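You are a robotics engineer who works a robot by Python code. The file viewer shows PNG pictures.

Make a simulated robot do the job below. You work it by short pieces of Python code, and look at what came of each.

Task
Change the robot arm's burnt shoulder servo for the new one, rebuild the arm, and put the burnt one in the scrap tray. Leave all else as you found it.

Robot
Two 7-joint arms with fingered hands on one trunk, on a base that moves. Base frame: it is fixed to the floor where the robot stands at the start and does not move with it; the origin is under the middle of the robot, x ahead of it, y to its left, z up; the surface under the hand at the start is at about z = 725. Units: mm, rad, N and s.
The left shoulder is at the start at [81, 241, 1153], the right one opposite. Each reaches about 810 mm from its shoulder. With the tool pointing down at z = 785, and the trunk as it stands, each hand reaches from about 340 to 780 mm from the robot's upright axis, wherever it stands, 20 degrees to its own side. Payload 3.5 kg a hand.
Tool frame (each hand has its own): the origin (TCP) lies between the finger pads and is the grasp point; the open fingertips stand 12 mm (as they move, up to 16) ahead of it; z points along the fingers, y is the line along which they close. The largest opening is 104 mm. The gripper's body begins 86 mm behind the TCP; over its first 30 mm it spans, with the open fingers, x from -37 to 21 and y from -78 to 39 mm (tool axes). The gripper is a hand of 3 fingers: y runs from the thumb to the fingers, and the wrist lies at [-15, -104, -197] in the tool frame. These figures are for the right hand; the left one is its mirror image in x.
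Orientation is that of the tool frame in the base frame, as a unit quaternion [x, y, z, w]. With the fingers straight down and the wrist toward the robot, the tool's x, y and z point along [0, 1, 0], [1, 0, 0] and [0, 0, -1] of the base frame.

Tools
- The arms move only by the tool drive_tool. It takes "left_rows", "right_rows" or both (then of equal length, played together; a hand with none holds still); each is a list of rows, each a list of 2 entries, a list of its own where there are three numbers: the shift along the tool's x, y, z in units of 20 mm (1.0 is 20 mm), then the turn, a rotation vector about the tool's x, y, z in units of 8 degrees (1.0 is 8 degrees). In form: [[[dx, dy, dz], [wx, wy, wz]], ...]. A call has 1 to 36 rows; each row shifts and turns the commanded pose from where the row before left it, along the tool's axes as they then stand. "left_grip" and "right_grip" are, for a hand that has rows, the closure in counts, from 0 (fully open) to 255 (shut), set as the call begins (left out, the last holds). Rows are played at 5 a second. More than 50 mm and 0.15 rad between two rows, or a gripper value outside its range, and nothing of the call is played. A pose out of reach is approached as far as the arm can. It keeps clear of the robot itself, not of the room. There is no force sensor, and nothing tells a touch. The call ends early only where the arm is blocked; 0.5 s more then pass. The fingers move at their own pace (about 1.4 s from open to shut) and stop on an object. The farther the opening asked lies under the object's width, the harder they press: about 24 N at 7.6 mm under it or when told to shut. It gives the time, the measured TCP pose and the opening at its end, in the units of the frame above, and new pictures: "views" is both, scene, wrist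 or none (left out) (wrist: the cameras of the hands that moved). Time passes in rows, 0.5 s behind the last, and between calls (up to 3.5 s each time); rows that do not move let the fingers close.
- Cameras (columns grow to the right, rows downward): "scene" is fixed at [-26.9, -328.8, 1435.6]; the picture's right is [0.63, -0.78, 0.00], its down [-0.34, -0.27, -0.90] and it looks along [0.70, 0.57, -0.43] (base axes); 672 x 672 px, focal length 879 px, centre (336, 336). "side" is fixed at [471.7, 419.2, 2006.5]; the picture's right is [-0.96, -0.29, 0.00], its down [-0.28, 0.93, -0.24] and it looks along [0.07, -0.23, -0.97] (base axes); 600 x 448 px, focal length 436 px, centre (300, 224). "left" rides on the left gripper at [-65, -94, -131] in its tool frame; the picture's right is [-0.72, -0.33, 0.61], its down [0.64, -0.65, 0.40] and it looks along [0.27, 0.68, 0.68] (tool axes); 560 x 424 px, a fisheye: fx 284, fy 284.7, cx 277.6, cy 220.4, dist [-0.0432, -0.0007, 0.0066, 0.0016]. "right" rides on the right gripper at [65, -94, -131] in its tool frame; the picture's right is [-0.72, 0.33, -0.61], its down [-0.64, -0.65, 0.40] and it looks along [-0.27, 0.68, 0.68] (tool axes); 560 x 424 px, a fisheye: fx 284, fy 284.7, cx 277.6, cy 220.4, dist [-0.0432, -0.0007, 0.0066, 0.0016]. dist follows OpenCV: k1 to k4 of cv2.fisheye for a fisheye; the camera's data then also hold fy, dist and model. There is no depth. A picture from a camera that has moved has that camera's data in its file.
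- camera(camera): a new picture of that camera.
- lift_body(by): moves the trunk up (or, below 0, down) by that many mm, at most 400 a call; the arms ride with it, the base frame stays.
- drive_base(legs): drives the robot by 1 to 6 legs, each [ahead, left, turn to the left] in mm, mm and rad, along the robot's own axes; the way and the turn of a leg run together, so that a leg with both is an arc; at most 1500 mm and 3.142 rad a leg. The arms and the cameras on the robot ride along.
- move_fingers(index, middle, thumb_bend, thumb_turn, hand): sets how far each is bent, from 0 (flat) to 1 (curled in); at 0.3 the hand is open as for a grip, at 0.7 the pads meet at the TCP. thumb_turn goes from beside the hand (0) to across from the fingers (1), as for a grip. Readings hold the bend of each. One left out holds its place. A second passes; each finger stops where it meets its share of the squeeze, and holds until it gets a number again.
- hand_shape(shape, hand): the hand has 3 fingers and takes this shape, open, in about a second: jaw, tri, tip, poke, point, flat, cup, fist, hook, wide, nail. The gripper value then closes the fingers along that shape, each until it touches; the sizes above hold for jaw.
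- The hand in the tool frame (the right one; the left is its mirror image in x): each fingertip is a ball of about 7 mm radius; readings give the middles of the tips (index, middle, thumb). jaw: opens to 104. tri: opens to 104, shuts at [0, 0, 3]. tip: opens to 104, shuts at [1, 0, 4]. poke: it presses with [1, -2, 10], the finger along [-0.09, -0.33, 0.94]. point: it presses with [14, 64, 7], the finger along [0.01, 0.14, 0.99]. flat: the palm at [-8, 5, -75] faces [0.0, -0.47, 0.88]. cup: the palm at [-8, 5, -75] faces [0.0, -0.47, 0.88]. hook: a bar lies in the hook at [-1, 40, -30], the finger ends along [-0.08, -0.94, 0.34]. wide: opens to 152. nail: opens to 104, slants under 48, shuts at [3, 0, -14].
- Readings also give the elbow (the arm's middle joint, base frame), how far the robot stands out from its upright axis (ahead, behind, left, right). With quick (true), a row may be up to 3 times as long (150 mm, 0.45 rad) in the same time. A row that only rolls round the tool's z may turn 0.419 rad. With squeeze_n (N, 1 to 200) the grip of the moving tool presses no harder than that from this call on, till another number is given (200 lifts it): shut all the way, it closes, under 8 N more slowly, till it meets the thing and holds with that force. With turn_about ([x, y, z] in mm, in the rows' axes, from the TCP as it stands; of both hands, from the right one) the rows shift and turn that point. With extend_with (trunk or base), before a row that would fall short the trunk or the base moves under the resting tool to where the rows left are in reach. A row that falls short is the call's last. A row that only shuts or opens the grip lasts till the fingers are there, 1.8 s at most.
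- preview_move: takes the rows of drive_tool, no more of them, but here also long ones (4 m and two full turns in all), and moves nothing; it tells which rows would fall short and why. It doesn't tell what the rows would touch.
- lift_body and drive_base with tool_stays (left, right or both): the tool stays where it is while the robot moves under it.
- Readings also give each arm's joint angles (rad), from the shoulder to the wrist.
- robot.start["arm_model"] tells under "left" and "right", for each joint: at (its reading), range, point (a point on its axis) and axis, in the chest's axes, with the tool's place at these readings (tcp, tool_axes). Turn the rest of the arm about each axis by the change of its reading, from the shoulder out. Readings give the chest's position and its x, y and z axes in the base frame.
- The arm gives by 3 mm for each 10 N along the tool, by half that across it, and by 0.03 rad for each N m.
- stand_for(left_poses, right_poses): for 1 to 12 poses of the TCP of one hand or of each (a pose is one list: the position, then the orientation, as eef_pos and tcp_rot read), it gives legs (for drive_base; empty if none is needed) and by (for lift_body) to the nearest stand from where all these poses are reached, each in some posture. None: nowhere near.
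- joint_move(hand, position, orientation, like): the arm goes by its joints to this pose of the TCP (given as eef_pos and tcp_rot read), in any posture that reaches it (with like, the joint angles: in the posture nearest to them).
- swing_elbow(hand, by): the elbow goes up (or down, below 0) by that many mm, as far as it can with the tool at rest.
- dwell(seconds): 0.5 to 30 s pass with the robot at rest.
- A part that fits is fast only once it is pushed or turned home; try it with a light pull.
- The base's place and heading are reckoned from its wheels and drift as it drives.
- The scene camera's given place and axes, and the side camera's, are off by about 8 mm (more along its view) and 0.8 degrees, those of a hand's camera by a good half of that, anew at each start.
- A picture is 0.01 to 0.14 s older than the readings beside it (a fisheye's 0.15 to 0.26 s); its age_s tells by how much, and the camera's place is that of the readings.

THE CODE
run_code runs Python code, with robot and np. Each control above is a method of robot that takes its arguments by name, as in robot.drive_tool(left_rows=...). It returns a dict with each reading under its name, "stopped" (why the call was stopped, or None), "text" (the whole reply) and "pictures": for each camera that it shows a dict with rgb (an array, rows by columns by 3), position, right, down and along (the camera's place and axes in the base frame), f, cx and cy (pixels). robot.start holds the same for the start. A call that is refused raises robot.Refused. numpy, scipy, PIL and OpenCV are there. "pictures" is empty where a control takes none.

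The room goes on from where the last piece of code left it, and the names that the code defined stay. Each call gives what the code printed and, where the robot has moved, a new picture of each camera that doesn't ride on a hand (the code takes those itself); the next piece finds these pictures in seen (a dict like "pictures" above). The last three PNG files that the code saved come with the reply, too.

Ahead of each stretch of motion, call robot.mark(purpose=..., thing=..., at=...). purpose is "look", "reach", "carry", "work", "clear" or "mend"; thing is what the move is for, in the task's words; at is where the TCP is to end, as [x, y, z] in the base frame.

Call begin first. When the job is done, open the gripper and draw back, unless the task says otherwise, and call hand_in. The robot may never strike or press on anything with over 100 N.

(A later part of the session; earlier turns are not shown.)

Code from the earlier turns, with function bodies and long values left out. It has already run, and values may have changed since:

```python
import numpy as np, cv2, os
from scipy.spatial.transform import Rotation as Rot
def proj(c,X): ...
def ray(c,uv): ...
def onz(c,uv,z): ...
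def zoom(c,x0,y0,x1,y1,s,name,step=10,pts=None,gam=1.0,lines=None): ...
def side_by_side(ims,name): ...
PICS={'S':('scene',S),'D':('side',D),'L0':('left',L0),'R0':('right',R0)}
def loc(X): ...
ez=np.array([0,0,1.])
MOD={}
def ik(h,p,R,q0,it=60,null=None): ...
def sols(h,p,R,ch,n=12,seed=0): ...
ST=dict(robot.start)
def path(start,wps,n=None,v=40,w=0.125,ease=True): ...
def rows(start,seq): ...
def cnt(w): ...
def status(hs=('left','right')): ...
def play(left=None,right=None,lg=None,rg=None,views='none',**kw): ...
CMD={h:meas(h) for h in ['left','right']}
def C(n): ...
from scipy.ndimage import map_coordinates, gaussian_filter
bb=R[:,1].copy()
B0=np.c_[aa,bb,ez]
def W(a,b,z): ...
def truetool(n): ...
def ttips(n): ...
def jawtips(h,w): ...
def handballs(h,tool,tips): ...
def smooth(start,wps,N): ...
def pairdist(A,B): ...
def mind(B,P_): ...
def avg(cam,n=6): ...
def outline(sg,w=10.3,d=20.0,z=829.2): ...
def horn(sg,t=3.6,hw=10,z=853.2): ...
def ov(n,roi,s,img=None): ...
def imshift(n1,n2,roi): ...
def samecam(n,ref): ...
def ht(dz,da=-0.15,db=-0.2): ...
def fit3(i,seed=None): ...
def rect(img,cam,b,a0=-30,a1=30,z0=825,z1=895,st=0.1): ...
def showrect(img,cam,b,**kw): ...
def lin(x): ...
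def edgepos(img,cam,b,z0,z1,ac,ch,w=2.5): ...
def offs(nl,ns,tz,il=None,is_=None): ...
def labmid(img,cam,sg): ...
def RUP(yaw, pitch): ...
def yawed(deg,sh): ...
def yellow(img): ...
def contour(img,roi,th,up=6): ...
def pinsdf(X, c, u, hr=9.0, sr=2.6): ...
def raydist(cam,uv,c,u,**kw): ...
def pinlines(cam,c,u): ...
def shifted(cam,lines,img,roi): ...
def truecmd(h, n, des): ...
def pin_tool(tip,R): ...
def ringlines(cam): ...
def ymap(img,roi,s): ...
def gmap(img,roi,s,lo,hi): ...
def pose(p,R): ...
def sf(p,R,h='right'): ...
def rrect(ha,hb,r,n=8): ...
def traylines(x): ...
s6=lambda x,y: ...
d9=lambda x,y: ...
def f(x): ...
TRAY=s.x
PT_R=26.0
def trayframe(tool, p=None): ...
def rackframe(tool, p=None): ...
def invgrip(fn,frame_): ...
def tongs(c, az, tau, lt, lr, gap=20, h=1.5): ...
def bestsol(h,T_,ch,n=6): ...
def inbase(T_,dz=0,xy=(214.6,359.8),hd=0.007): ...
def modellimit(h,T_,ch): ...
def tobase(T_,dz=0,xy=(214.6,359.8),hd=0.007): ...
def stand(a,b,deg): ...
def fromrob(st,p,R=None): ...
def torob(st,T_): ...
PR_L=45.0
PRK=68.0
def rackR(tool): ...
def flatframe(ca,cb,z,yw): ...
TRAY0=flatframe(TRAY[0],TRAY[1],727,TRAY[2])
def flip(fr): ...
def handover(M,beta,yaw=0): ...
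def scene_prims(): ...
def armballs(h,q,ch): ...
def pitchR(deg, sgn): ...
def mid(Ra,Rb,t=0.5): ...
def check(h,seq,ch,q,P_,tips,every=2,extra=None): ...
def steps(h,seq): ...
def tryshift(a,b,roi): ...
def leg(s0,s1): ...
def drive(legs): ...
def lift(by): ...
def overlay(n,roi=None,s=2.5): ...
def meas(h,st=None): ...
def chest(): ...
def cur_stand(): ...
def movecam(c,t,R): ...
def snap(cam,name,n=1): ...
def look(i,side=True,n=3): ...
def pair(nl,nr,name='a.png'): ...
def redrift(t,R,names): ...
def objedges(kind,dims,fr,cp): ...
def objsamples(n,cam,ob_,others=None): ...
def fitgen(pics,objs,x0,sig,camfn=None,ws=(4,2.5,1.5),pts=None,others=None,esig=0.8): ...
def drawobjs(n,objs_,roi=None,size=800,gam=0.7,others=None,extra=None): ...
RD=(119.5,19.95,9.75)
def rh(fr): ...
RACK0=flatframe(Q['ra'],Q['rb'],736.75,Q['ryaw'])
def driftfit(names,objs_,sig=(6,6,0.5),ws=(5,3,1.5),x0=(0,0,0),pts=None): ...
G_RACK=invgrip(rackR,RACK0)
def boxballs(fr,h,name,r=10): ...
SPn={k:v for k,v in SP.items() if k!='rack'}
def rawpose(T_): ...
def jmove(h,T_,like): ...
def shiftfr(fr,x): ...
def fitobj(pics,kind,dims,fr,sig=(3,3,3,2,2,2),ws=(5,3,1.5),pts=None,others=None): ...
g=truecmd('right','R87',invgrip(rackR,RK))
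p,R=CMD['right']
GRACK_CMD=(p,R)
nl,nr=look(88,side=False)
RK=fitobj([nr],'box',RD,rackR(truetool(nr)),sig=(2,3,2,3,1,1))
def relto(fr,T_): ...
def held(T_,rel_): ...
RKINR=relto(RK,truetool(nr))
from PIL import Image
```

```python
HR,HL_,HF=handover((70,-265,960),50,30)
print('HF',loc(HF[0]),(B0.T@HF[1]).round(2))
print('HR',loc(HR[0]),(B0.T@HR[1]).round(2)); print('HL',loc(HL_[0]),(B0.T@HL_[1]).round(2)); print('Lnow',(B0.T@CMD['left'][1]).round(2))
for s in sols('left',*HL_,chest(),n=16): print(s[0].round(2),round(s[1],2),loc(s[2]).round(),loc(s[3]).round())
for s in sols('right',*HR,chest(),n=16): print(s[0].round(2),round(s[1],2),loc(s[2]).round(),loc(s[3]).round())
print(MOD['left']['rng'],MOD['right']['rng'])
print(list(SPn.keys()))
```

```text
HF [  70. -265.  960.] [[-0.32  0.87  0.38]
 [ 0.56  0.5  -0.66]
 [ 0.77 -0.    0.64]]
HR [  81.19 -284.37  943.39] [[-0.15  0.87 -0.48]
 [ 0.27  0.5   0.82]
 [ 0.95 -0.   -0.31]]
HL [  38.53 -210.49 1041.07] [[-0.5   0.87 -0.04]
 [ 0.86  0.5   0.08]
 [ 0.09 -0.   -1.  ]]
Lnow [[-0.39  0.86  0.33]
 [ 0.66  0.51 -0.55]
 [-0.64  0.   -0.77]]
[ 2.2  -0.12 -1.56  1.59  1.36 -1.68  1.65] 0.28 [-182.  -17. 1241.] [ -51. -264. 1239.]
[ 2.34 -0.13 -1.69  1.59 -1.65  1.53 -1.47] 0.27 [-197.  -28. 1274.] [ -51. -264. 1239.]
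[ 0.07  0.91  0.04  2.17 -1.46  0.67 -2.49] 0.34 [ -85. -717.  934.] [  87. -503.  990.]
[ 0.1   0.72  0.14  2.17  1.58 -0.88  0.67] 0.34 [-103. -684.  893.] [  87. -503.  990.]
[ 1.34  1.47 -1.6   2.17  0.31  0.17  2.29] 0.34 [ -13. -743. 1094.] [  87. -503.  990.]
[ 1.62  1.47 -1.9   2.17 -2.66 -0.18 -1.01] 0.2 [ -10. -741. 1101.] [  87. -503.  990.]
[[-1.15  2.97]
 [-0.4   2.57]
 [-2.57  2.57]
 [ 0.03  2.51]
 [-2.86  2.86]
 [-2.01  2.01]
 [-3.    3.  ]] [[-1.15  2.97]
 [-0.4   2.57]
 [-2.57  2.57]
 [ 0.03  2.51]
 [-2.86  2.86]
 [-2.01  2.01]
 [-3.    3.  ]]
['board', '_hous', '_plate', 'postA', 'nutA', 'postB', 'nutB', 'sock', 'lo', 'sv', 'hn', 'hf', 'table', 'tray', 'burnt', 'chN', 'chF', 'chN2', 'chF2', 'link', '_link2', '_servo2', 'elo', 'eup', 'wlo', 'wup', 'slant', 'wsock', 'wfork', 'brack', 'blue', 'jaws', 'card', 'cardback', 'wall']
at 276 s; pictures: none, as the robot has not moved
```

```python
def both_check(Ls,Rs,P_,ltips,rtips,lobj=None,robj=None,ch=None,every=2,ql=None,qr=None):
    ch=ch or chest(); q={'left':np.array(ql if ql is not None else ST['left_joint angles']),'right':np.array(qr if qr is not None else ST['right_joint angles'])}
    n=max(len(Ls),len(Rs)); Ls=list(Ls)+[Ls[-1]]*(n-len(Ls)); Rs=list(Rs)+[Rs[-1]]*(n-len(Rs))
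    for i in range(n):
        c_=ch[i] if isinstance(ch,list) else ch; B={}; E={}
        for h,T_,tp,ob in(('left',Ls[i],ltips,lobj),('right',Rs[i],rtips,robj)):
            rng=MOD[h]['rng']; m_=rng.mean(1); half=(rng[:,1]-rng[:,0])/2
            q[h],E[h]=ik(h,c_[1].T@(T_[0]-c_[0]),c_[1].T@T_[1],q[h],it=12,null=lambda q:-0.1*((q-m_)/half)**3)
            B[h]=[handballs(h,T_,tp),armballs(h,q[h],c_)]+([ob(T_)] if ob else [])
        if i%every==every-1 or i==n-1:
            cat=lambda L:(np.vstack([b[0] for b in L]),np.concatenate([b[1] for b in L]),sum([list(b[2]) for b in L],[]))
            A,Bq=cat(B['left']),cat(B['right'])
            print(i,'L',loc(Ls[i][0]).round(),q['left'].round(1),'e%.0f'%E['left'],mind(A,P_),'| R',loc(Rs[i][0]).round(),q['right'].round(1),'e%.0f'%E['right'],mind(Bq,P_),'| pair',pairdist(A,Bq))
    return q
HR=invgrip(lambda T:held(T,RKINR),HF)
G=GRACK_CMD
Rs=path(CMD['right'],[(G[0]+70*ez-15*bb,G[1]),(W(160,-170,880),mid(G[1],HR[1])),HR],v=32,w=0.1)
PRE=(HL_[0]+ez*27,HL_[1])
N=len(Rs)+3
Ls=smooth(CMD['left'],[(W(-50,-160,1200),mid(CMD['left'][1],HL_[1],0.55)),(HL_[0]+ez*90,HL_[1]),PRE],N)
print(len(Rs),steps('right',Rs),steps('left',Ls))
rb=lambda T:boxballs(held(T,RKINR),RD,'rack')
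both_check(Ls,Rs,SPn,jawtips('left',64),jawtips('right',34),robj=rb,every=1)
```

```text
15 (np.float64(31.2), np.float64(0.094)) (np.float64(32.7), np.float64(0.081))
0 L [-121.  -52. 1205.] [ 1.8  0.8 -0.6  2.2  1.6 -1.7  1.7] e0 (127, 'jaws', 'middle') | R [193. -17. 773.] [ 1.2  0.1 -1.1  1.   0.3 -1.2  1.6] e0 (22, 'table', 'rack') | pair (254, 'middle', 'fore')
1 L [-118.  -60. 1205.] [ 1.9  0.8 -0.7  2.2  1.6 -1.7  1.7] e0 (126, 'jaws', 'middle') | R [193. -23. 796.] [ 1.2  0.1 -1.1  1.1  0.3 -1.2  1.6] e0 (46, 'chF2', 'cam') | pair (234, 'middle', 'fore')
2 L [-112.  -72. 1205.] [ 2.   0.8 -0.8  2.2  1.6 -1.7  1.7] e0 (124, 'jaws', 'middle') | R [192. -35. 818.] [ 1.2  0.2 -1.1  1.3  0.3 -1.3  1.6] e0 (46, 'jaws', 'fore') | pair (218, 'index', 'fore')
3 L [-104.  -87. 1204.] [ 2.1  0.7 -0.9  2.2  1.6 -1.7  1.7] e0 (121, 'jaws', 'middle') | R [190. -54. 833.] [ 1.2  0.3 -1.   1.4  0.4 -1.3  1.6] e0 (53, 'burnt', 'rack') | pair (216, 'index', 'fore')
4 L [ -93. -106. 1204.] [ 2.1  0.6 -0.9  2.1  1.6 -1.7  1.8] e0 (117, 'jaws', 'middle') | R [185. -79. 846.] [ 1.1  0.4 -1.   1.6  0.4 -1.2  1.6] e0 (58, 'burnt', 'rack') | pair (217, 'index', 'fore')
5 L [ -80. -124. 1203.] [ 2.2  0.5 -1.   2.1  1.6 -1.7  1.8] e0 (114, 'jaws', 'middle') | R [ 179. -108.  856.] [ 1.   0.5 -0.9  1.7  0.5 -1.1  1.6] e0 (66, 'burnt', 'rack') | pair (206, 'index', 'cam')
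6 L [ -67. -141. 1202.] [ 2.3  0.4 -1.1  2.   1.6 -1.7  1.8] e0 (112, 'jaws', 'middle') | R [ 172. -136.  866.] [ 0.9  0.6 -0.8  1.8  0.6 -1.1  1.5] e0 (80, 'burnt', 'rack') | pair (197, 'index', 'cam')
7 L [ -52. -158. 1200.] [ 2.3  0.3 -1.2  1.9  1.6 -1.7  1.7] e0 (114, 'jaws', 'middle') | R [ 163. -162.  876.] [ 0.9  0.7 -0.8  1.9  0.7 -0.9  1.5] e0 (92, 'chF2', 'rack') | pair (191, 'index', 'cam')
8 L [ -32. -174. 1195.] [ 2.4  0.2 -1.3  1.8  1.6 -1.7  1.7] e0 (113, 'jaws', 'middle') | R [ 154. -184.  888.] [ 0.8  0.8 -0.7  2.   0.8 -0.8  1.5] e0 (90, 'chF2', 'rack') | pair (184, 'index', 'cam')
9 L [  -6. -189. 1182.] [ 2.4  0.1 -1.3  1.7  1.6 -1.7  1.6] e0 (108, 'jaws', 'middle') | R [ 142. -205.  899.] [ 0.7  0.9 -0.6  2.   0.9 -0.7  1.4] e0 (97, 'chF2', 'rack') | pair (174, 'index', 'cam')
10 L [  17. -201. 1165.] [ 2.4  0.  -1.4  1.5  1.5 -1.7  1.6] e0 (103, 'jaws', 'middle') | R [ 130. -226.  910.] [ 0.6  1.1 -0.6  2.1  1.1 -0.5  1.3] e0 (84, 'jaws', 'rack') | pair (166, 'middle', 'rack')
11 L [  33. -208. 1147.] [ 2.4 -0.1 -1.4  1.4  1.5 -1.7  1.5] e0 (100, 'jaws', 'middle') | R [ 115. -245.  921.] [ 0.6  1.2 -0.6  2.1  1.3 -0.4  1.1] e0 (71, 'jaws', 'rack') | pair (122, 'middle', 'rack')
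12 L [  39. -210. 1130.] [ 2.4 -0.1 -1.5  1.4  1.5 -1.7  1.5] e0 (94, 'jaws', 'middle') | R [ 100. -264.  932.] [ 0.5  1.3 -0.6  2.1  1.8 -0.2  0.7] e0 (75, 'jaws', 'rack') | pair (84, 'middle', 'rack')
13 L [  39. -210. 1112.] [ 2.3 -0.1 -1.5  1.5  1.5 -1.7  1.5] e0 (86, 'jaws', 'middle') | R [  87. -278.  940.] [ 0.2  1.2 -0.3  2.1  2.1 -0.3  0.4] e0 (84, 'jaws', 'rack') | pair (55, 'middle', 'rack')
14 L [  39. -210. 1095.] [ 2.3 -0.1 -1.5  1.5  1.5 -1.7  1.6] e0 (82, 'jaws', 'middle') | R [  83. -283.  943.] [ 0.1  1.2 -0.2  2.1  2.1 -0.3  0.3] e0 (88, 'jaws', 'rack') | pair (39, 'middle', 'rack')
15 L [  39. -210. 1081.] [ 2.3 -0.1 -1.5  1.5  1.4 -1.7  1.6] e0 (80, 'jaws', 'middle') | R [  83. -283.  943.] [ 0.1  1.2 -0.2  2.1  2.1 -0.4  0.4] e0 (88, 'jaws', 'rack') | pair (27, 'middle', 'rack')
16 L [  39. -210. 1072.] [ 2.3 -0.1 -1.5  1.5  1.4 -1.7  1.6] e0 (79, 'jaws', 'middle') | R [  83. -283.  943.] [ 0.1  1.1 -0.1  2.1  2.  -0.4  0.4] e0 (88, 'jaws', 'rack') | pair (20, 'middle', 'rack')
17 L [  39. -210. 1068.] [ 2.3 -0.1 -1.5  1.5  1.4 -1.7  1.6] e0 (79, 'jaws', 'middle') | R [  83. -283.  943.] [ 0.1  1.1 -0.1  2.1  2.  -0.4  0.5] e0 (88, 'jaws', 'rack') | pair (18, 'middle', 'rack')
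at 276 s; pictures: none, as the robot has not moved
```

```python
Rs=path(CMD['right'],[(G[0]+70*ez-15*bb,G[1]),(W(160,-170,880),mid(G[1],HR[1])),HR],n=17)
Ls=smooth(CMD['left'],[(W(-50,-160,1200),mid(CMD['left'][1],HL_[1],0.55)),(HL_[0]+ez*90,HL_[1]),PRE],20)
Rs=Rs+[Rs[-1]]*3
pv=robot.preview_move(left_rows=rows(CMD['left'],Ls),right_rows=rows(CMD['right'],Rs)); print(pv['text'])
if 'short' not in pv['text'].lower() or 'no row' in pv['text'].lower() or 'none' in pv['text'].lower(): print('looks ok')
```

```text
every row is in reach
left fingertips at the last pose, as now bent (base frame): [[594.0, -83.0, 1063.0], [590.0, -66.0, 1065.0], [516.0, -97.0, 1065.0]]
right fingertips at the last pose, as now bent (base frame): [[600.0, -157.0, 947.0], [602.0, -161.0, 931.0], [554.0, -172.0, 942.0]]
looks ok
at 276 s; pictures: scene, side
```

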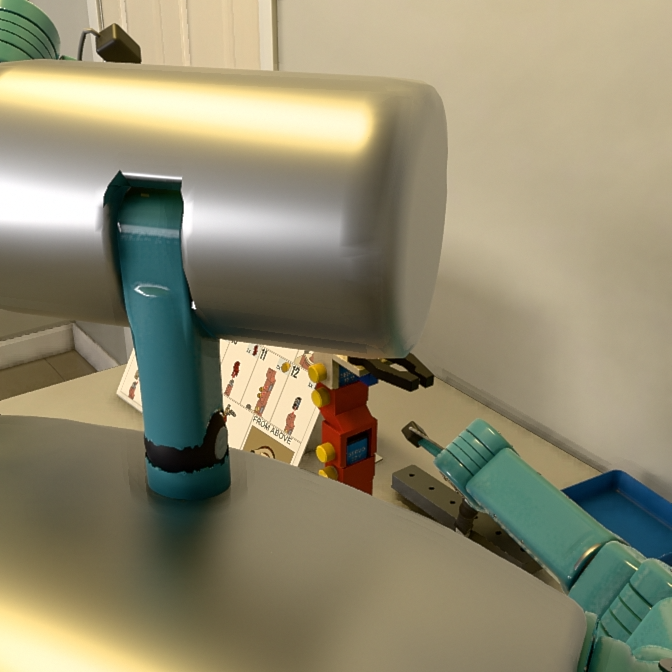

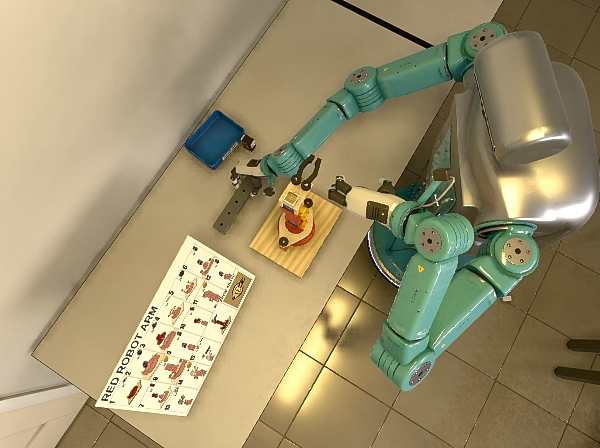

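```python
PRE=(HL_[0]+ez*35,HL_[1])
Ls=smooth(CMD['left'],[(W(-50,-160,1200),mid(CMD['left'][1],HL_[1],0.55)),(HL_[0]+ez*90,HL_[1]),PRE],20)
robot.mark(purpose='mend',thing='rack, borrowed as a tong to fetch the fallen camera cube; hand-over to the left hand',at=list(map(float,HR[0])))
r=play(left=Ls,right=Rs)
look(89); pair('L89','R89')
fr=held(truetool('R89'),RKINR)
side_by_side([drawobjs('L89',[('box',RD,fr)]),drawobjs('R89',[('box',RD,fr)])],'b.png')
```

```text
t 280.8 stopped None
left loc [  37.6  -211.39 1075.4 ] err(loc) [-0.93 -0.9  -0.67] rot err deg [-0.14  0.31 -0.09] w 63.2 tips [[-6.0, 39.4, 4.3], [10.8, 38.9, 4.9], [-0.3, -40.9, 2.8]] q [2.33, -0.122, -1.583, 1.529, 1.487, -1.634, 1.597] el [-197.  -25. 1272.]
right loc [  82.54 -283.61  942.4 ] err(loc) [-0.06 -1.1  -0.29] rot err deg [ 0.13 -0.15 -0.22] w 33.6 tips [[6.1, 23.1, 3.9], [-11.0, 23.1, 4.0], [0.9, -26.1, 3.1]] q [0.168, 1.274, -0.311, 2.15, 2.353, -0.269, 0.154] el [ -49. -751. 1019.]
at 281 s; pictures: scene, side, a.png, b.png
```

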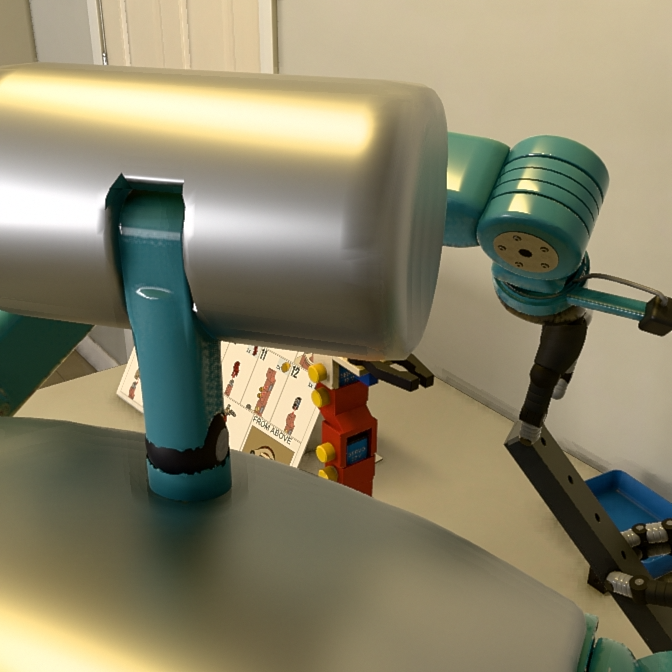

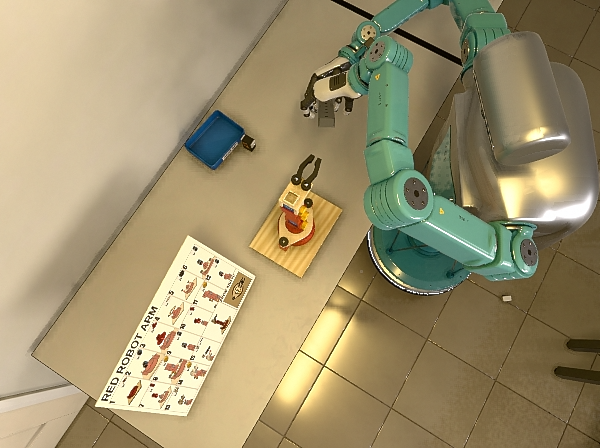

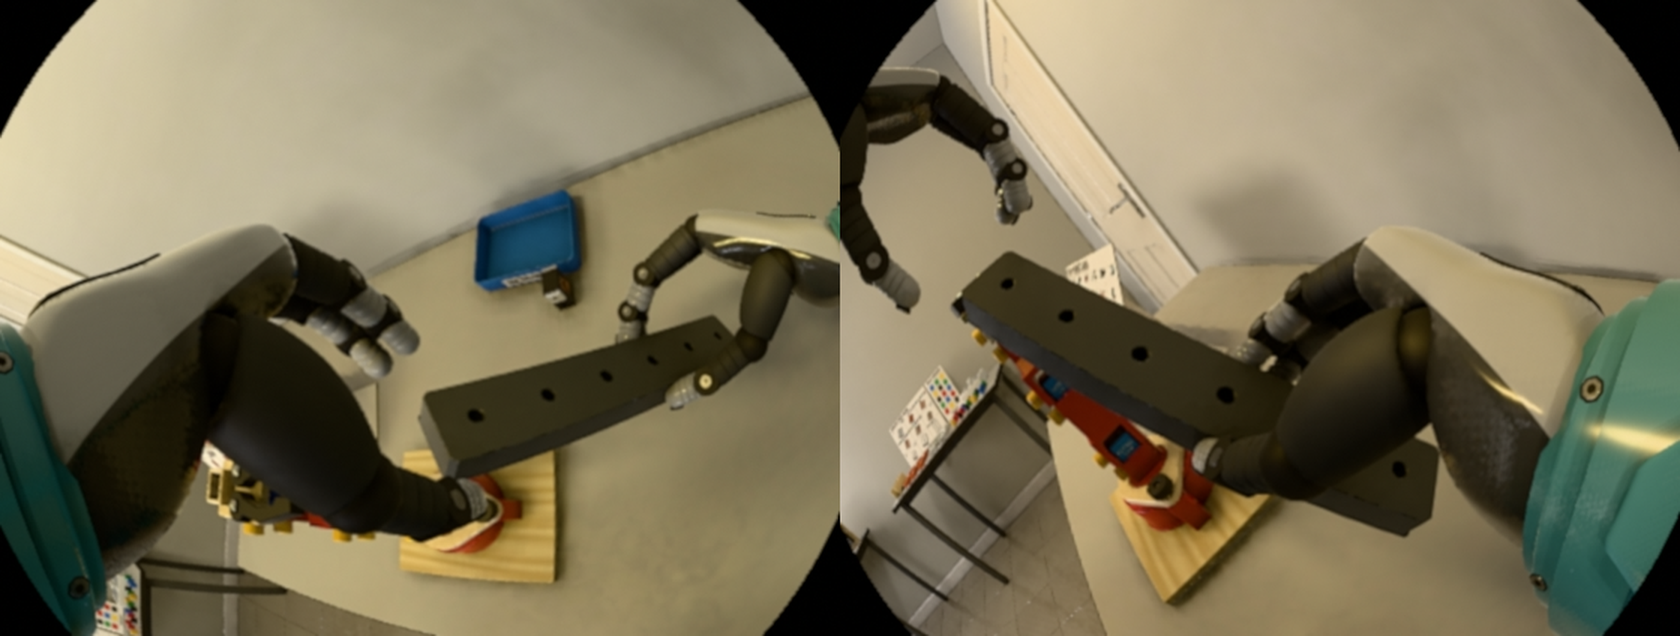

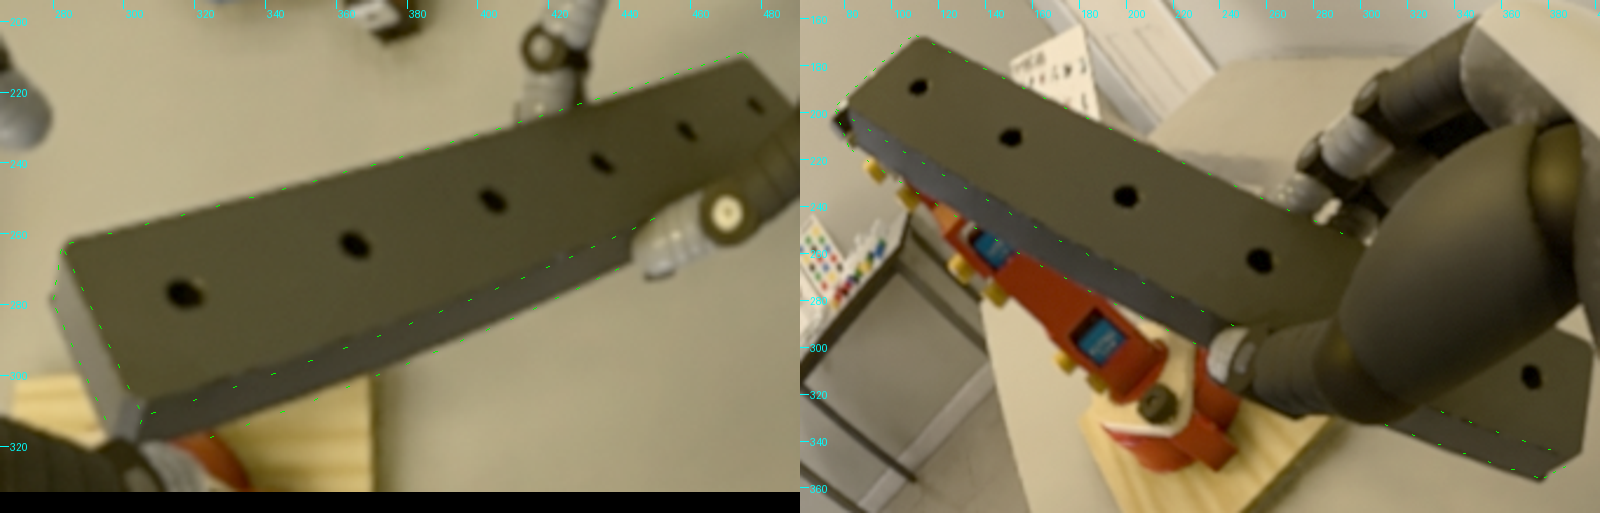

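```python
frR=fitobj(['R89'],'box',RD,fr,sig=(2,2,2,1.5,1.5,1.5)); frL=fitobj(['L89'],'box',RD,fr,sig=(2,2,2,1.5,1.5,1.5))
print(relto(frR,truetool('R89')))
for f in (fr,frR,frL): print(loc(f[0]+f[1][:,0]*101).round(1), relto(f,truetool('L89'))[0].round(1))
D=C('D89')
side_by_side([drawobjs('L89',[('box',RD,frL)],roi=(260,230,360,330)),zoom(D,487,278,527,318,20,None,step=5)],'b.png')
print(onz(D,(507,298),10))
```

```text
fit [ 0.29  0.15 -0.44 -1.45  1.41  0.46] sd [0.29 0.74 0.84 0.6  0.32 0.48] n 78 med 0.23
fit [-0.03  1.24 -0.33 -1.04  1.24  0.5 ] sd [0.21 0.55 0.64 0.42 0.43 0.62] n 79 med 0.10
(array([21.69, -1.99, 16.54]), array([[ 0.9 , -0.03,  0.44],
       [ 0.02,  1.  ,  0.03],
       [ 0.44,  0.02, -0.9 ]]))
[  37.2 -209.3 1035.8] [-73.1   0.8 110.8]
[  38.9 -207.5 1034.6] [-73.2   1.1 111.2]
[  38.3 -207.  1035.1] [-72.1   1.4 111.2]
[-371.91    4.62   10.  ]
at 281 s; pictures: b.png
```

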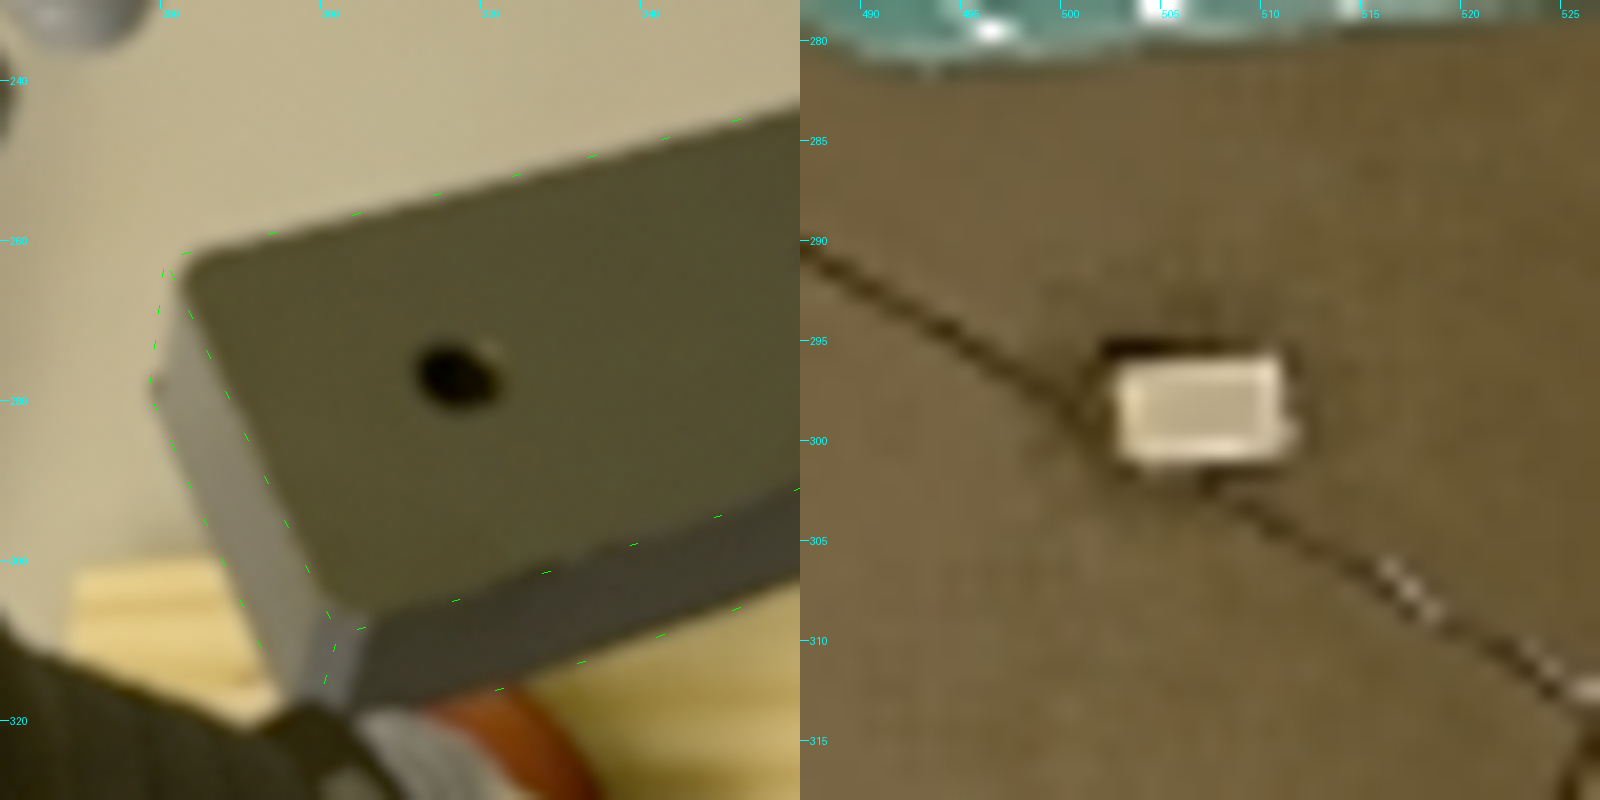

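```python
des=invgrip(rackframe,flip(frL)); TL=truecmd('left','L89',des); print(loc(TL[0])-loc(HL_[0]))
robot.mark(purpose='mend',thing='rack (tong for the fallen camera cube): left hand takes its end',at=list(map(float,TL[0])))
r=play(left=path(CMD['left'],[TL],n=4))
look(90,side=False)
f90=fitobj(['L90'],'box',RD,frL,sig=(2,2,2,1.5,1.5,1.5)); print(((ttips('L90')-f90[0])@f90[1]).round(1))
f90r=fitobj(['R90'],'box',RD,frR,sig=(2,2,2,1.5,1.5,1.5)); print(((ttips('L90')-f90r[0])@f90r[1]).round(1))
side_by_side([drawobjs('L90',[('box',RD,f90)],roi=(180,160,360,340)),zoom(C('R90'),40,100,200,260,5,None,step=20,gam=0.7)],'b.png')
```

```text
[ 1.57  2.17 -1.26]
t 282.0 stopped None
left loc [  40.07 -209.38 1038.6 ] err(loc) [-0.04 -1.06 -1.21] rot err deg [ 0.03 -0.13 -0.12] w 63.2 tips [[-6.0, 39.4, 4.3], [10.8, 38.9, 4.9], [-0.3, -40.9, 2.8]] q [2.265, -0.12, -1.627, 1.576, 1.44, -1.6, 1.66] el [-188.  -24. 1254.]
fit [-0.11 -1.12 -0.89 -0.51 -0.19  0.9 ] sd [0.18 0.49 0.49 0.37 0.35 0.55] n 69 med 0.08
[[ 95.6  40.6   6.8]
 [107.2  40.4  -5.5]
 [101.1 -39.6   2.4]]
fit [-0.51 -0.29  0.27 -0.35 -0.43  0.92] sd [0.31 0.76 0.83 0.59 0.3  0.44] n 78 med 0.23
[[ 95.   40.7   6.4]
 [106.6  40.5  -5.8]
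 [100.3 -39.5   2.1]]
at 282 s; pictures: scene, side, b.png
```

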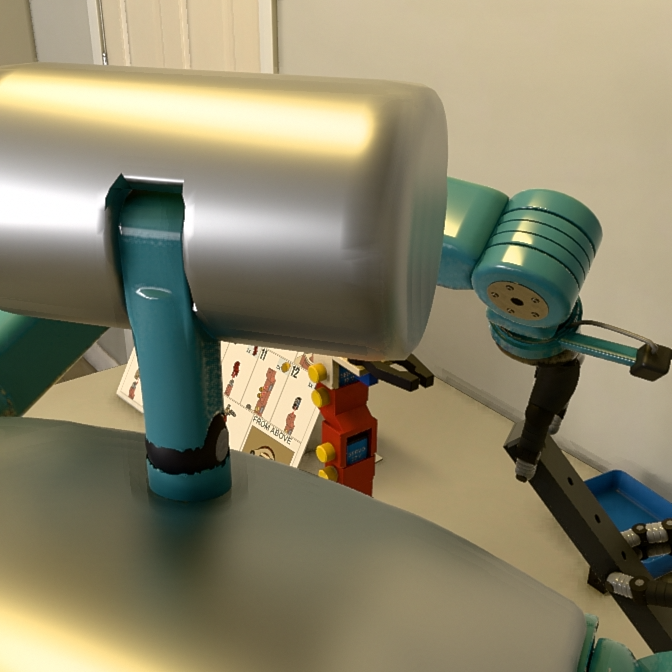

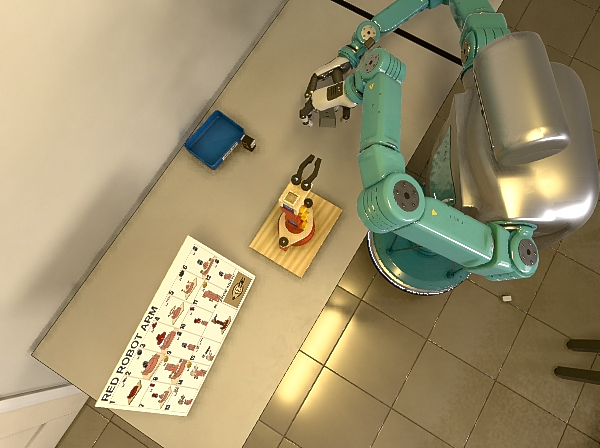

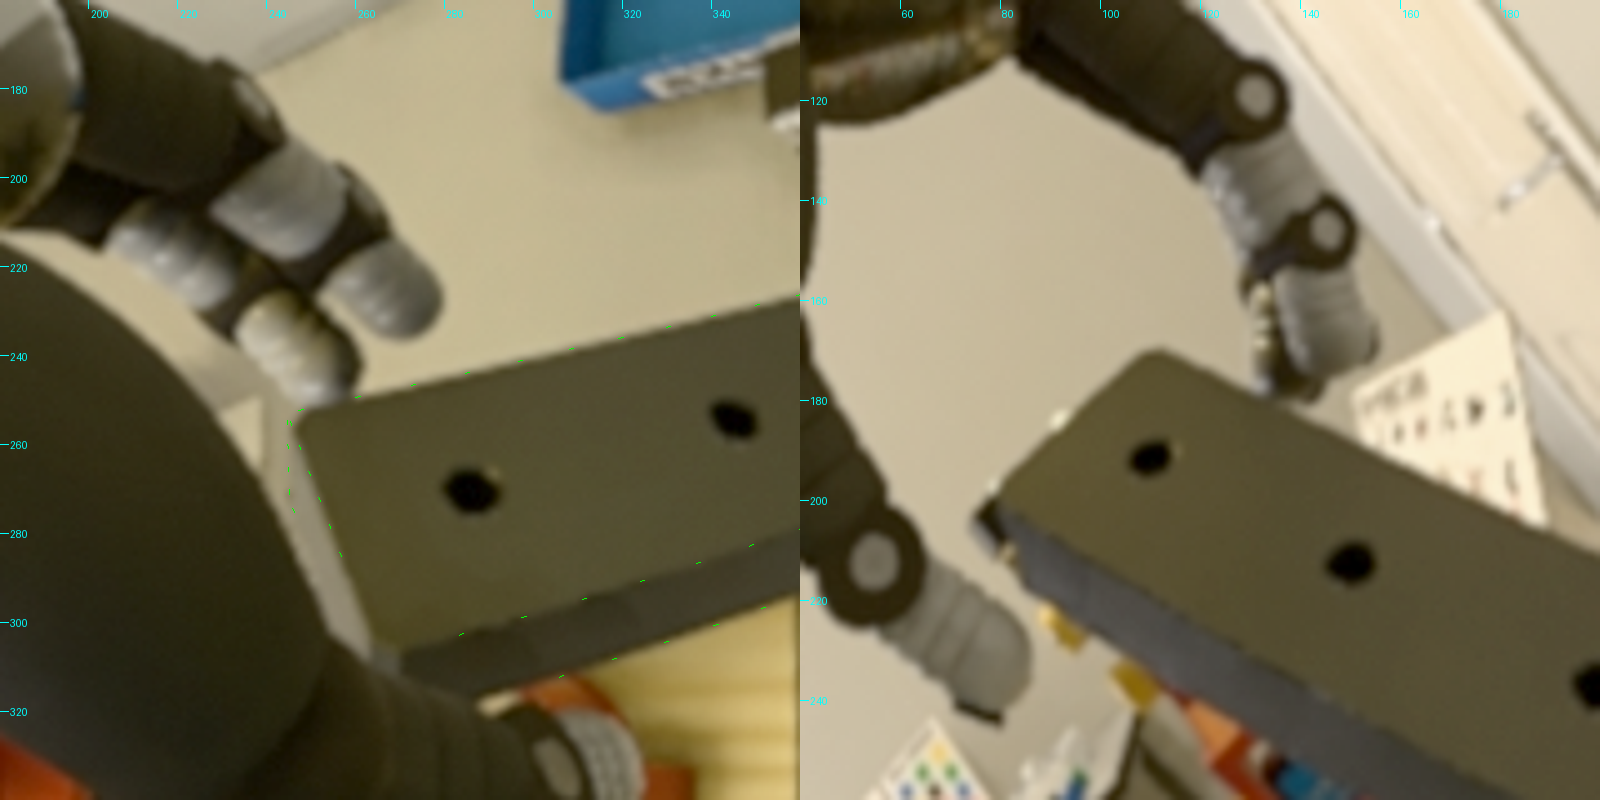

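```python
T=(CMD['left'][0]-0.8*f90[1][:,2]+1.0*CMD['left'][1][:,1],CMD['left'][1])
r=play(left=[T]*4,lg=cnt(28),squeeze_n=20)
look(91,side=False)
f91=fitobj(['L91'],'box',RD,f90,sig=(2,2,2,1.5,1.5,1.5)); print(((ttips('L91')-f91[0])@f91[1]).round(1))
f91r=fitobj(['R91'],'box',RD,f90r,sig=(2,2,2,1.5,1.5,1.5)); print(((ttips('L91')-f91r[0])@f91r[1]).round(1)); print(((ttips('R91')-f91r[0])@f91r[1]).round(1))
side_by_side([drawobjs('L91',[('box',RD,f91)],roi=(180,160,360,340)),zoom(C('R91'),40,100,200,260,5,None,step=20,gam=0.7)],'b.png')
```

```text
t 283.3 stopped None
left loc [  39.45 -207.47 1037.8 ] err(loc) [-1.19 -0.17 -1.46] rot err deg [ 0.03 -0.13 -0.12] w 34.1 tips [[-6.1, 22.7, 3.7], [11.9, 24.1, 3.5], [0.1, -26.0, 3.0]] q [2.262, -0.119, -1.63, 1.576, 1.436, -1.597, 1.658] el [-187.  -21. 1256.]
fit [-0.86  1.3   0.39 -0.38  0.22 -0.09] sd [0.19 0.53 0.51 0.42 0.4  0.59] n 60 med 0.07
[[ 95.5  24.7   6. ]
 [108.5  26.3  -6.4]
 [100.3 -23.9   1.2]]
fit [ 0.01 -0.38 -0.11 -0.83  0.39  0.12] sd [0.33 0.88 0.89 0.63 0.32 0.47] n 64 med 0.17
[[ 96.4  24.6   5.2]
 [109.6  26.3  -7. ]
 [101.1 -24.    0.1]]
[[-19.4  25.8   5. ]
 [-34.6  26.3  -2.8]
 [-24.9 -24.3   0.4]]
at 283 s; pictures: scene, side, b.png
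```

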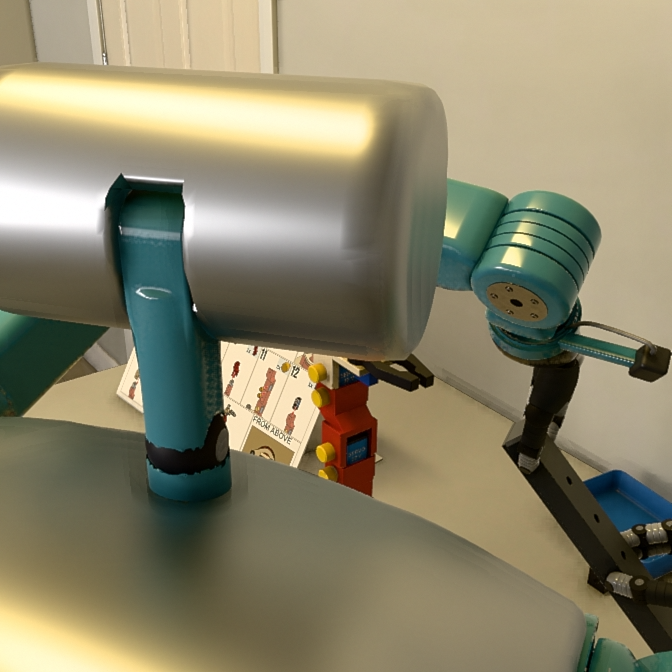

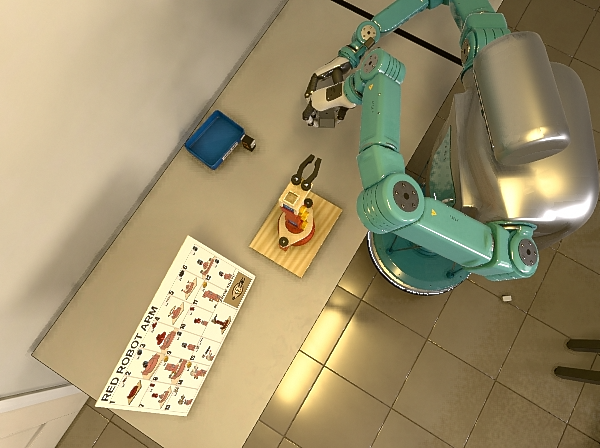

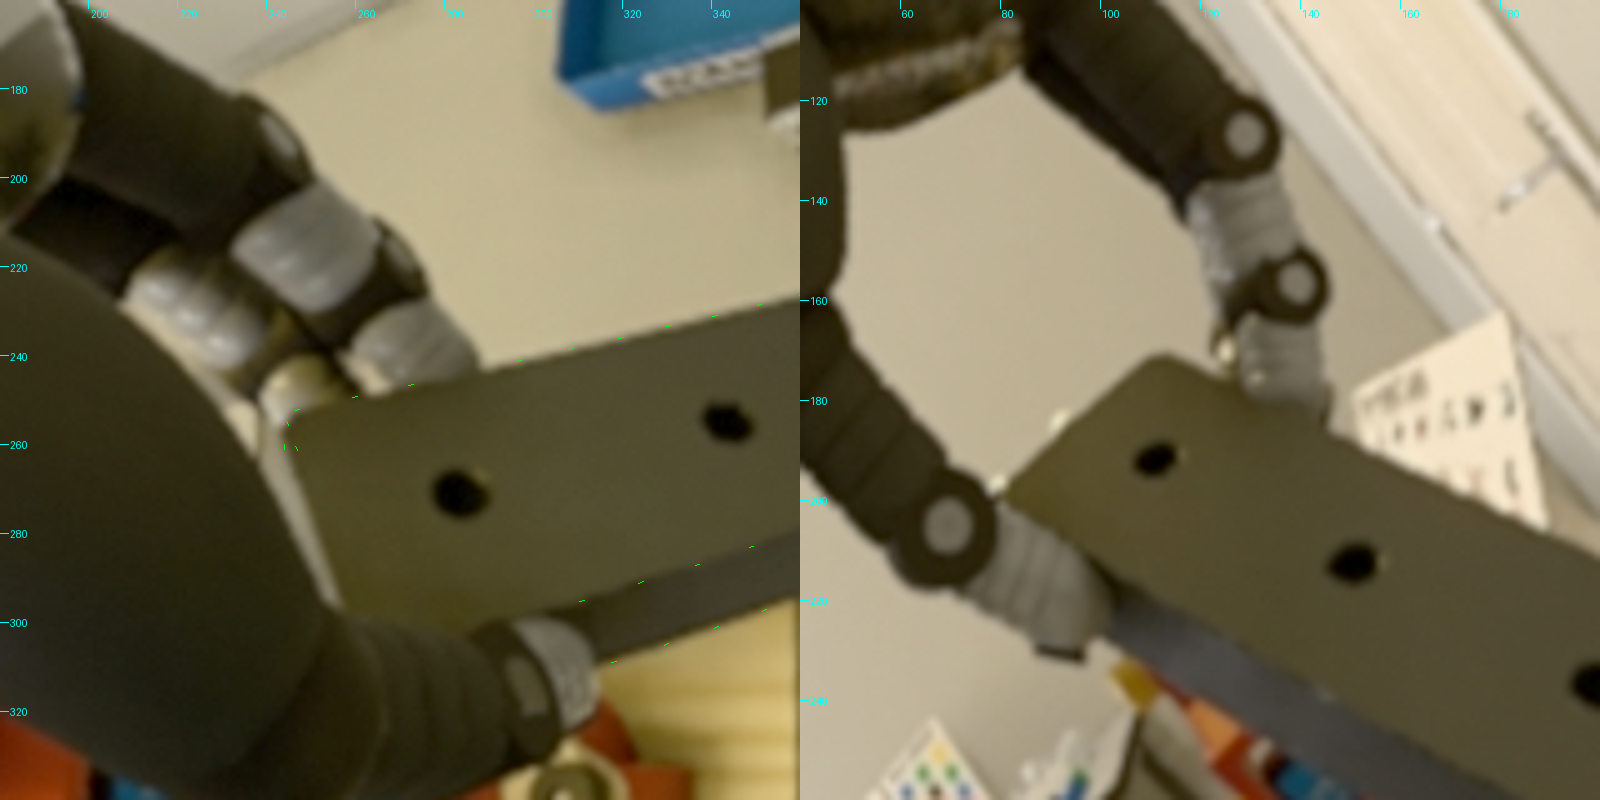

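```python
HR_CMD=CMD['right']; HL_CMD=CMD['left']; RK_HO=f91; QHO={h:list(ST[h+'_joint angles']) for h in CMD}
RKINL=relto(flip(f91),truetool('L91')); print(RKINL)
robot.mark(purpose='mend',thing='rack: right hand lets go after the hand-over',at=list(map(float,CMD['right'][0])))
r=play(right=[CMD['right']]*3,rg=cnt(70))
look(92,side=False)
f92=fitobj(['L92'],'box',RD,f91,sig=(2,2,2,3,3,3)); print(((ttips('L92')-f92[0])@f92[1]).round(1)); status()
print(relto(flip(f92),truetool('L92')))
side_by_side([drawobjs('L92',[('box',RD,f92)]),drawobjs('R92',[('box',RD,f92)])],'b.png')
```

```text
(array([-70.51,  -2.27,  74.3 ]), array([[-0.72,  0.01, -0.7 ],
       [-0.  ,  1.  ,  0.02],
       [ 0.7 ,  0.02, -0.72]]))
t 285.1 stopped None
right loc [  82.54 -283.61  942.6 ] err(loc) [-0.06 -1.1  -0.09] rot err deg [ 0.22 -0.02 -0.24] w 72.8 tips [[6.4, 41.8, 4.1], [-10.1, 41.7, 3.9], [0.2, -43.5, 3.2]] q [0.168, 1.274, -0.309, 2.149, 2.353, -0.269, 0.154] el [ -49. -749. 1018.]
fit [-1.36 -0.6  -0.22  1.37  0.68  1.79] sd [0.32 1.53 1.1  1.24 0.82 1.2 ] n 22 med 0.18
[[ 95.1  28.1   4.4]
 [106.7  29.7  -7.7]
 [100.1 -20.3  -2.4]]
left loc [  39.36 -207.5  1037.8 ] err(loc) [-1.28 -0.2  -1.46] rot err deg [ 0.12 -0.2  -0.06] w 32.5 tips [[-6.1, 22.7, 3.7], [10.8, 23.5, 3.9], [0.1, -26.1, 4.1]] q [2.262, -0.119, -1.63, 1.574, 1.438, -1.599, 1.656] el [-187.  -21. 1256.]
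right loc [  82.54 -283.61  942.6 ] err(loc) [-0.06 -1.1  -0.09] rot err deg [ 0.22 -0.02 -0.24] w 72.8 tips [[6.4, 41.8, 4.1], [-10.1, 41.7, 3.9], [0.2, -43.5, 3.2]] q [0.168, 1.274, -0.309, 2.149, 2.353, -0.269, 0.154] el [ -49. -749. 1018.]
(array([-70.59,  -3.63,  74.37]), array([[-0.7 ,  0.05, -0.71],
       [ 0.02,  1.  ,  0.04],
       [ 0.72,  0.02, -0.7 ]]))
at 285 s; pictures: scene, side, b.png
```

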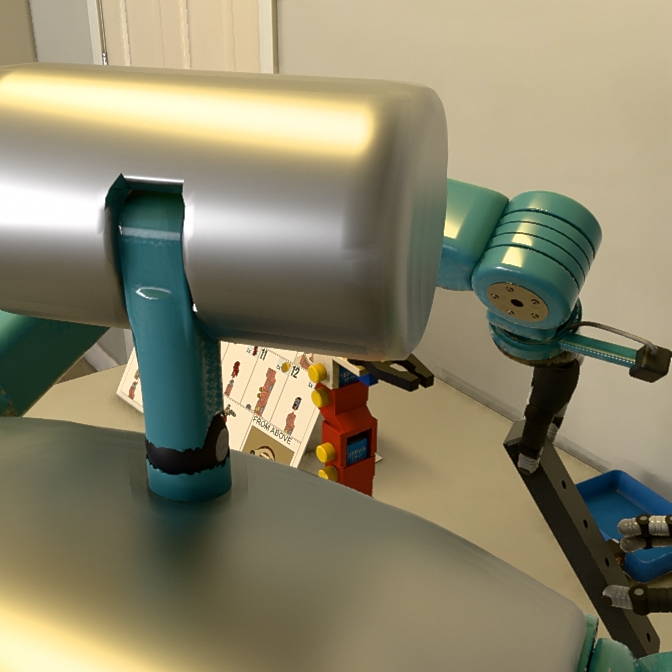

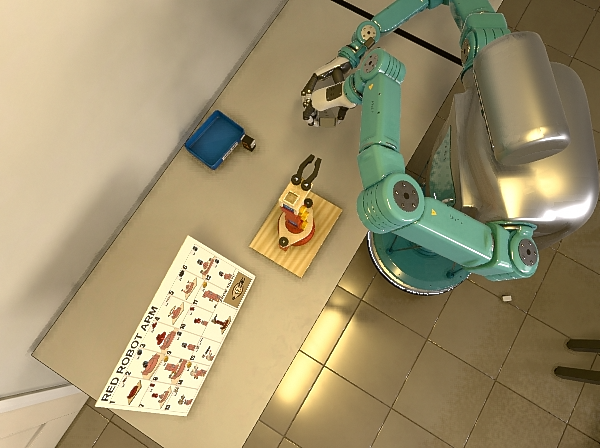

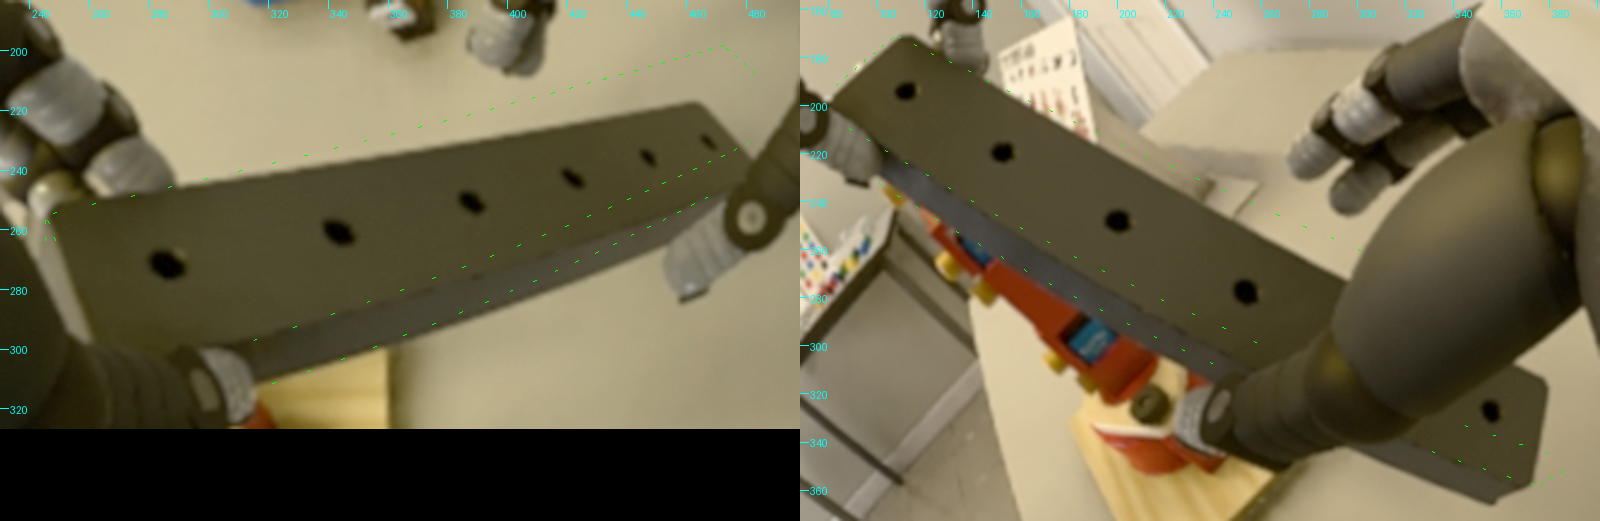

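```python
from scipy import ndimage as ndi
def darkblob(n,uv,r=7):
    im=PICS[n][1]['rgb'].astype(float).mean(2); x,y=int(uv[0]),int(uv[1]); p=gaussian_filter(im[y-r:y+r+1,x-r:x+r+1],0.7)
    j,i=np.unravel_index(p.argmin(),p.shape); x,y=x-r+i,y-r+j; p=im[y-r:y+r+1,x-r:x+r+1]; bg=np.median(p); w=np.clip((bg-p)/(bg-p.min())-0.35,0,1)
    lab,_=ndi.label(w>0); w=w*(lab==lab[r,r]); yy,xx=np.mgrid[y-r:y+r+1,x-r:x+r+1]; return np.array([(w*xx).sum(),(w*yy).sum()])/w.sum()+0.5
# hole positions on the rack from picture L90
for n,f in(('L90',f90),('R90',f90r)):
    out=[]
    for x in(100,60,20,-20,-60,-100):
        uv=proj(C(n),f[0]+f[1]@[x,0,9.75])[0]; b=darkblob(n,uv); d=ray(C(n),b); c=C(n)['position']; t=((f[0]+f[1][:,2]*9.75-c)@f[1][:,2])/(d@f[1][:,2]); out.append(((c+t*d-f[0])@f[1])[:2].round(1))
    print(n,out)
gl=[(286,271),(343,260),(388,250),(422,243),(447,235),(467,230)]; gr=[(112,194),(152,219),(200,248),(253,278),None,(355,327)]
pts=[('L92',0,(x,0,9.75),darkblob('L92',g),0.4) for x,g in zip((100,60,20,-20,-60,-100),gl)]+[('R92',0,(x,0,9.75),darkblob('R92',g),0.6) for x,g in zip((100,60,20,-20,-60,-100),gr) if g]
f92=fitobj(['L92','R92'],'box',RD,f91,sig=(9,9,9,8,8,8),ws=(None,3,1.5),pts=pts); print(((ttips('L92')-f92[0])@f92[1]).round(1)); print(((ttips('R92')-f92[0])@f92[1]).round(1))
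print(relto(flip(f92),truetool('L92')))
side_by_side([drawobjs('L92',[('box',RD,f92)]),drawobjs('R92',[('box',RD,f92)])],'b.png')
```

```text
L90 [array([100.4,  -0. ]), array([60.3,  0.2]), array([20.5,  0. ]), array([-19.3,   0.1]), array([-59.3,   0.2]), array([-99.4,  -0. ])]
code229:5: RuntimeWarning: invalid value encountered in divide
  lab,_=ndi.label(w>0); w=w*(lab==lab[r,r]); yy,xx=np.mgrid[y-r:y+r+1,x-r:x+r+1]; return np.array([(w*xx).sum(),(w*yy).sum()])/w.sum()+0.5
R90 [array([100.3,  -0. ]), array([60. ,  0.1]), array([20. ,  0.1]), array([-20.1,   0.2]), array([nan, nan]), array([-99.8,   0.2])]
fit [-5.65  9.76 -7.83  6.03  3.31 -0.53] sd [0.08 0.14 0.16 0.16 0.23 0.34] n 164 med 0.41
[[ 95.6  24.3   8. ]
 [106.1  25.2  -5.3]
 [ 99.  -24.5   2.3]]
[[-18.4  43.8  23.6]
 [-34.   44.1  18.2]
 [-25.5 -41.3  19.5]]
(array([-60.15,  -1.97,  82.85]), array([[-0.63,  0.01, -0.78],
       [-0.  ,  1.  ,  0.01],
       [ 0.78,  0.01, -0.63]]))
at 285 s; pictures: b.png
```

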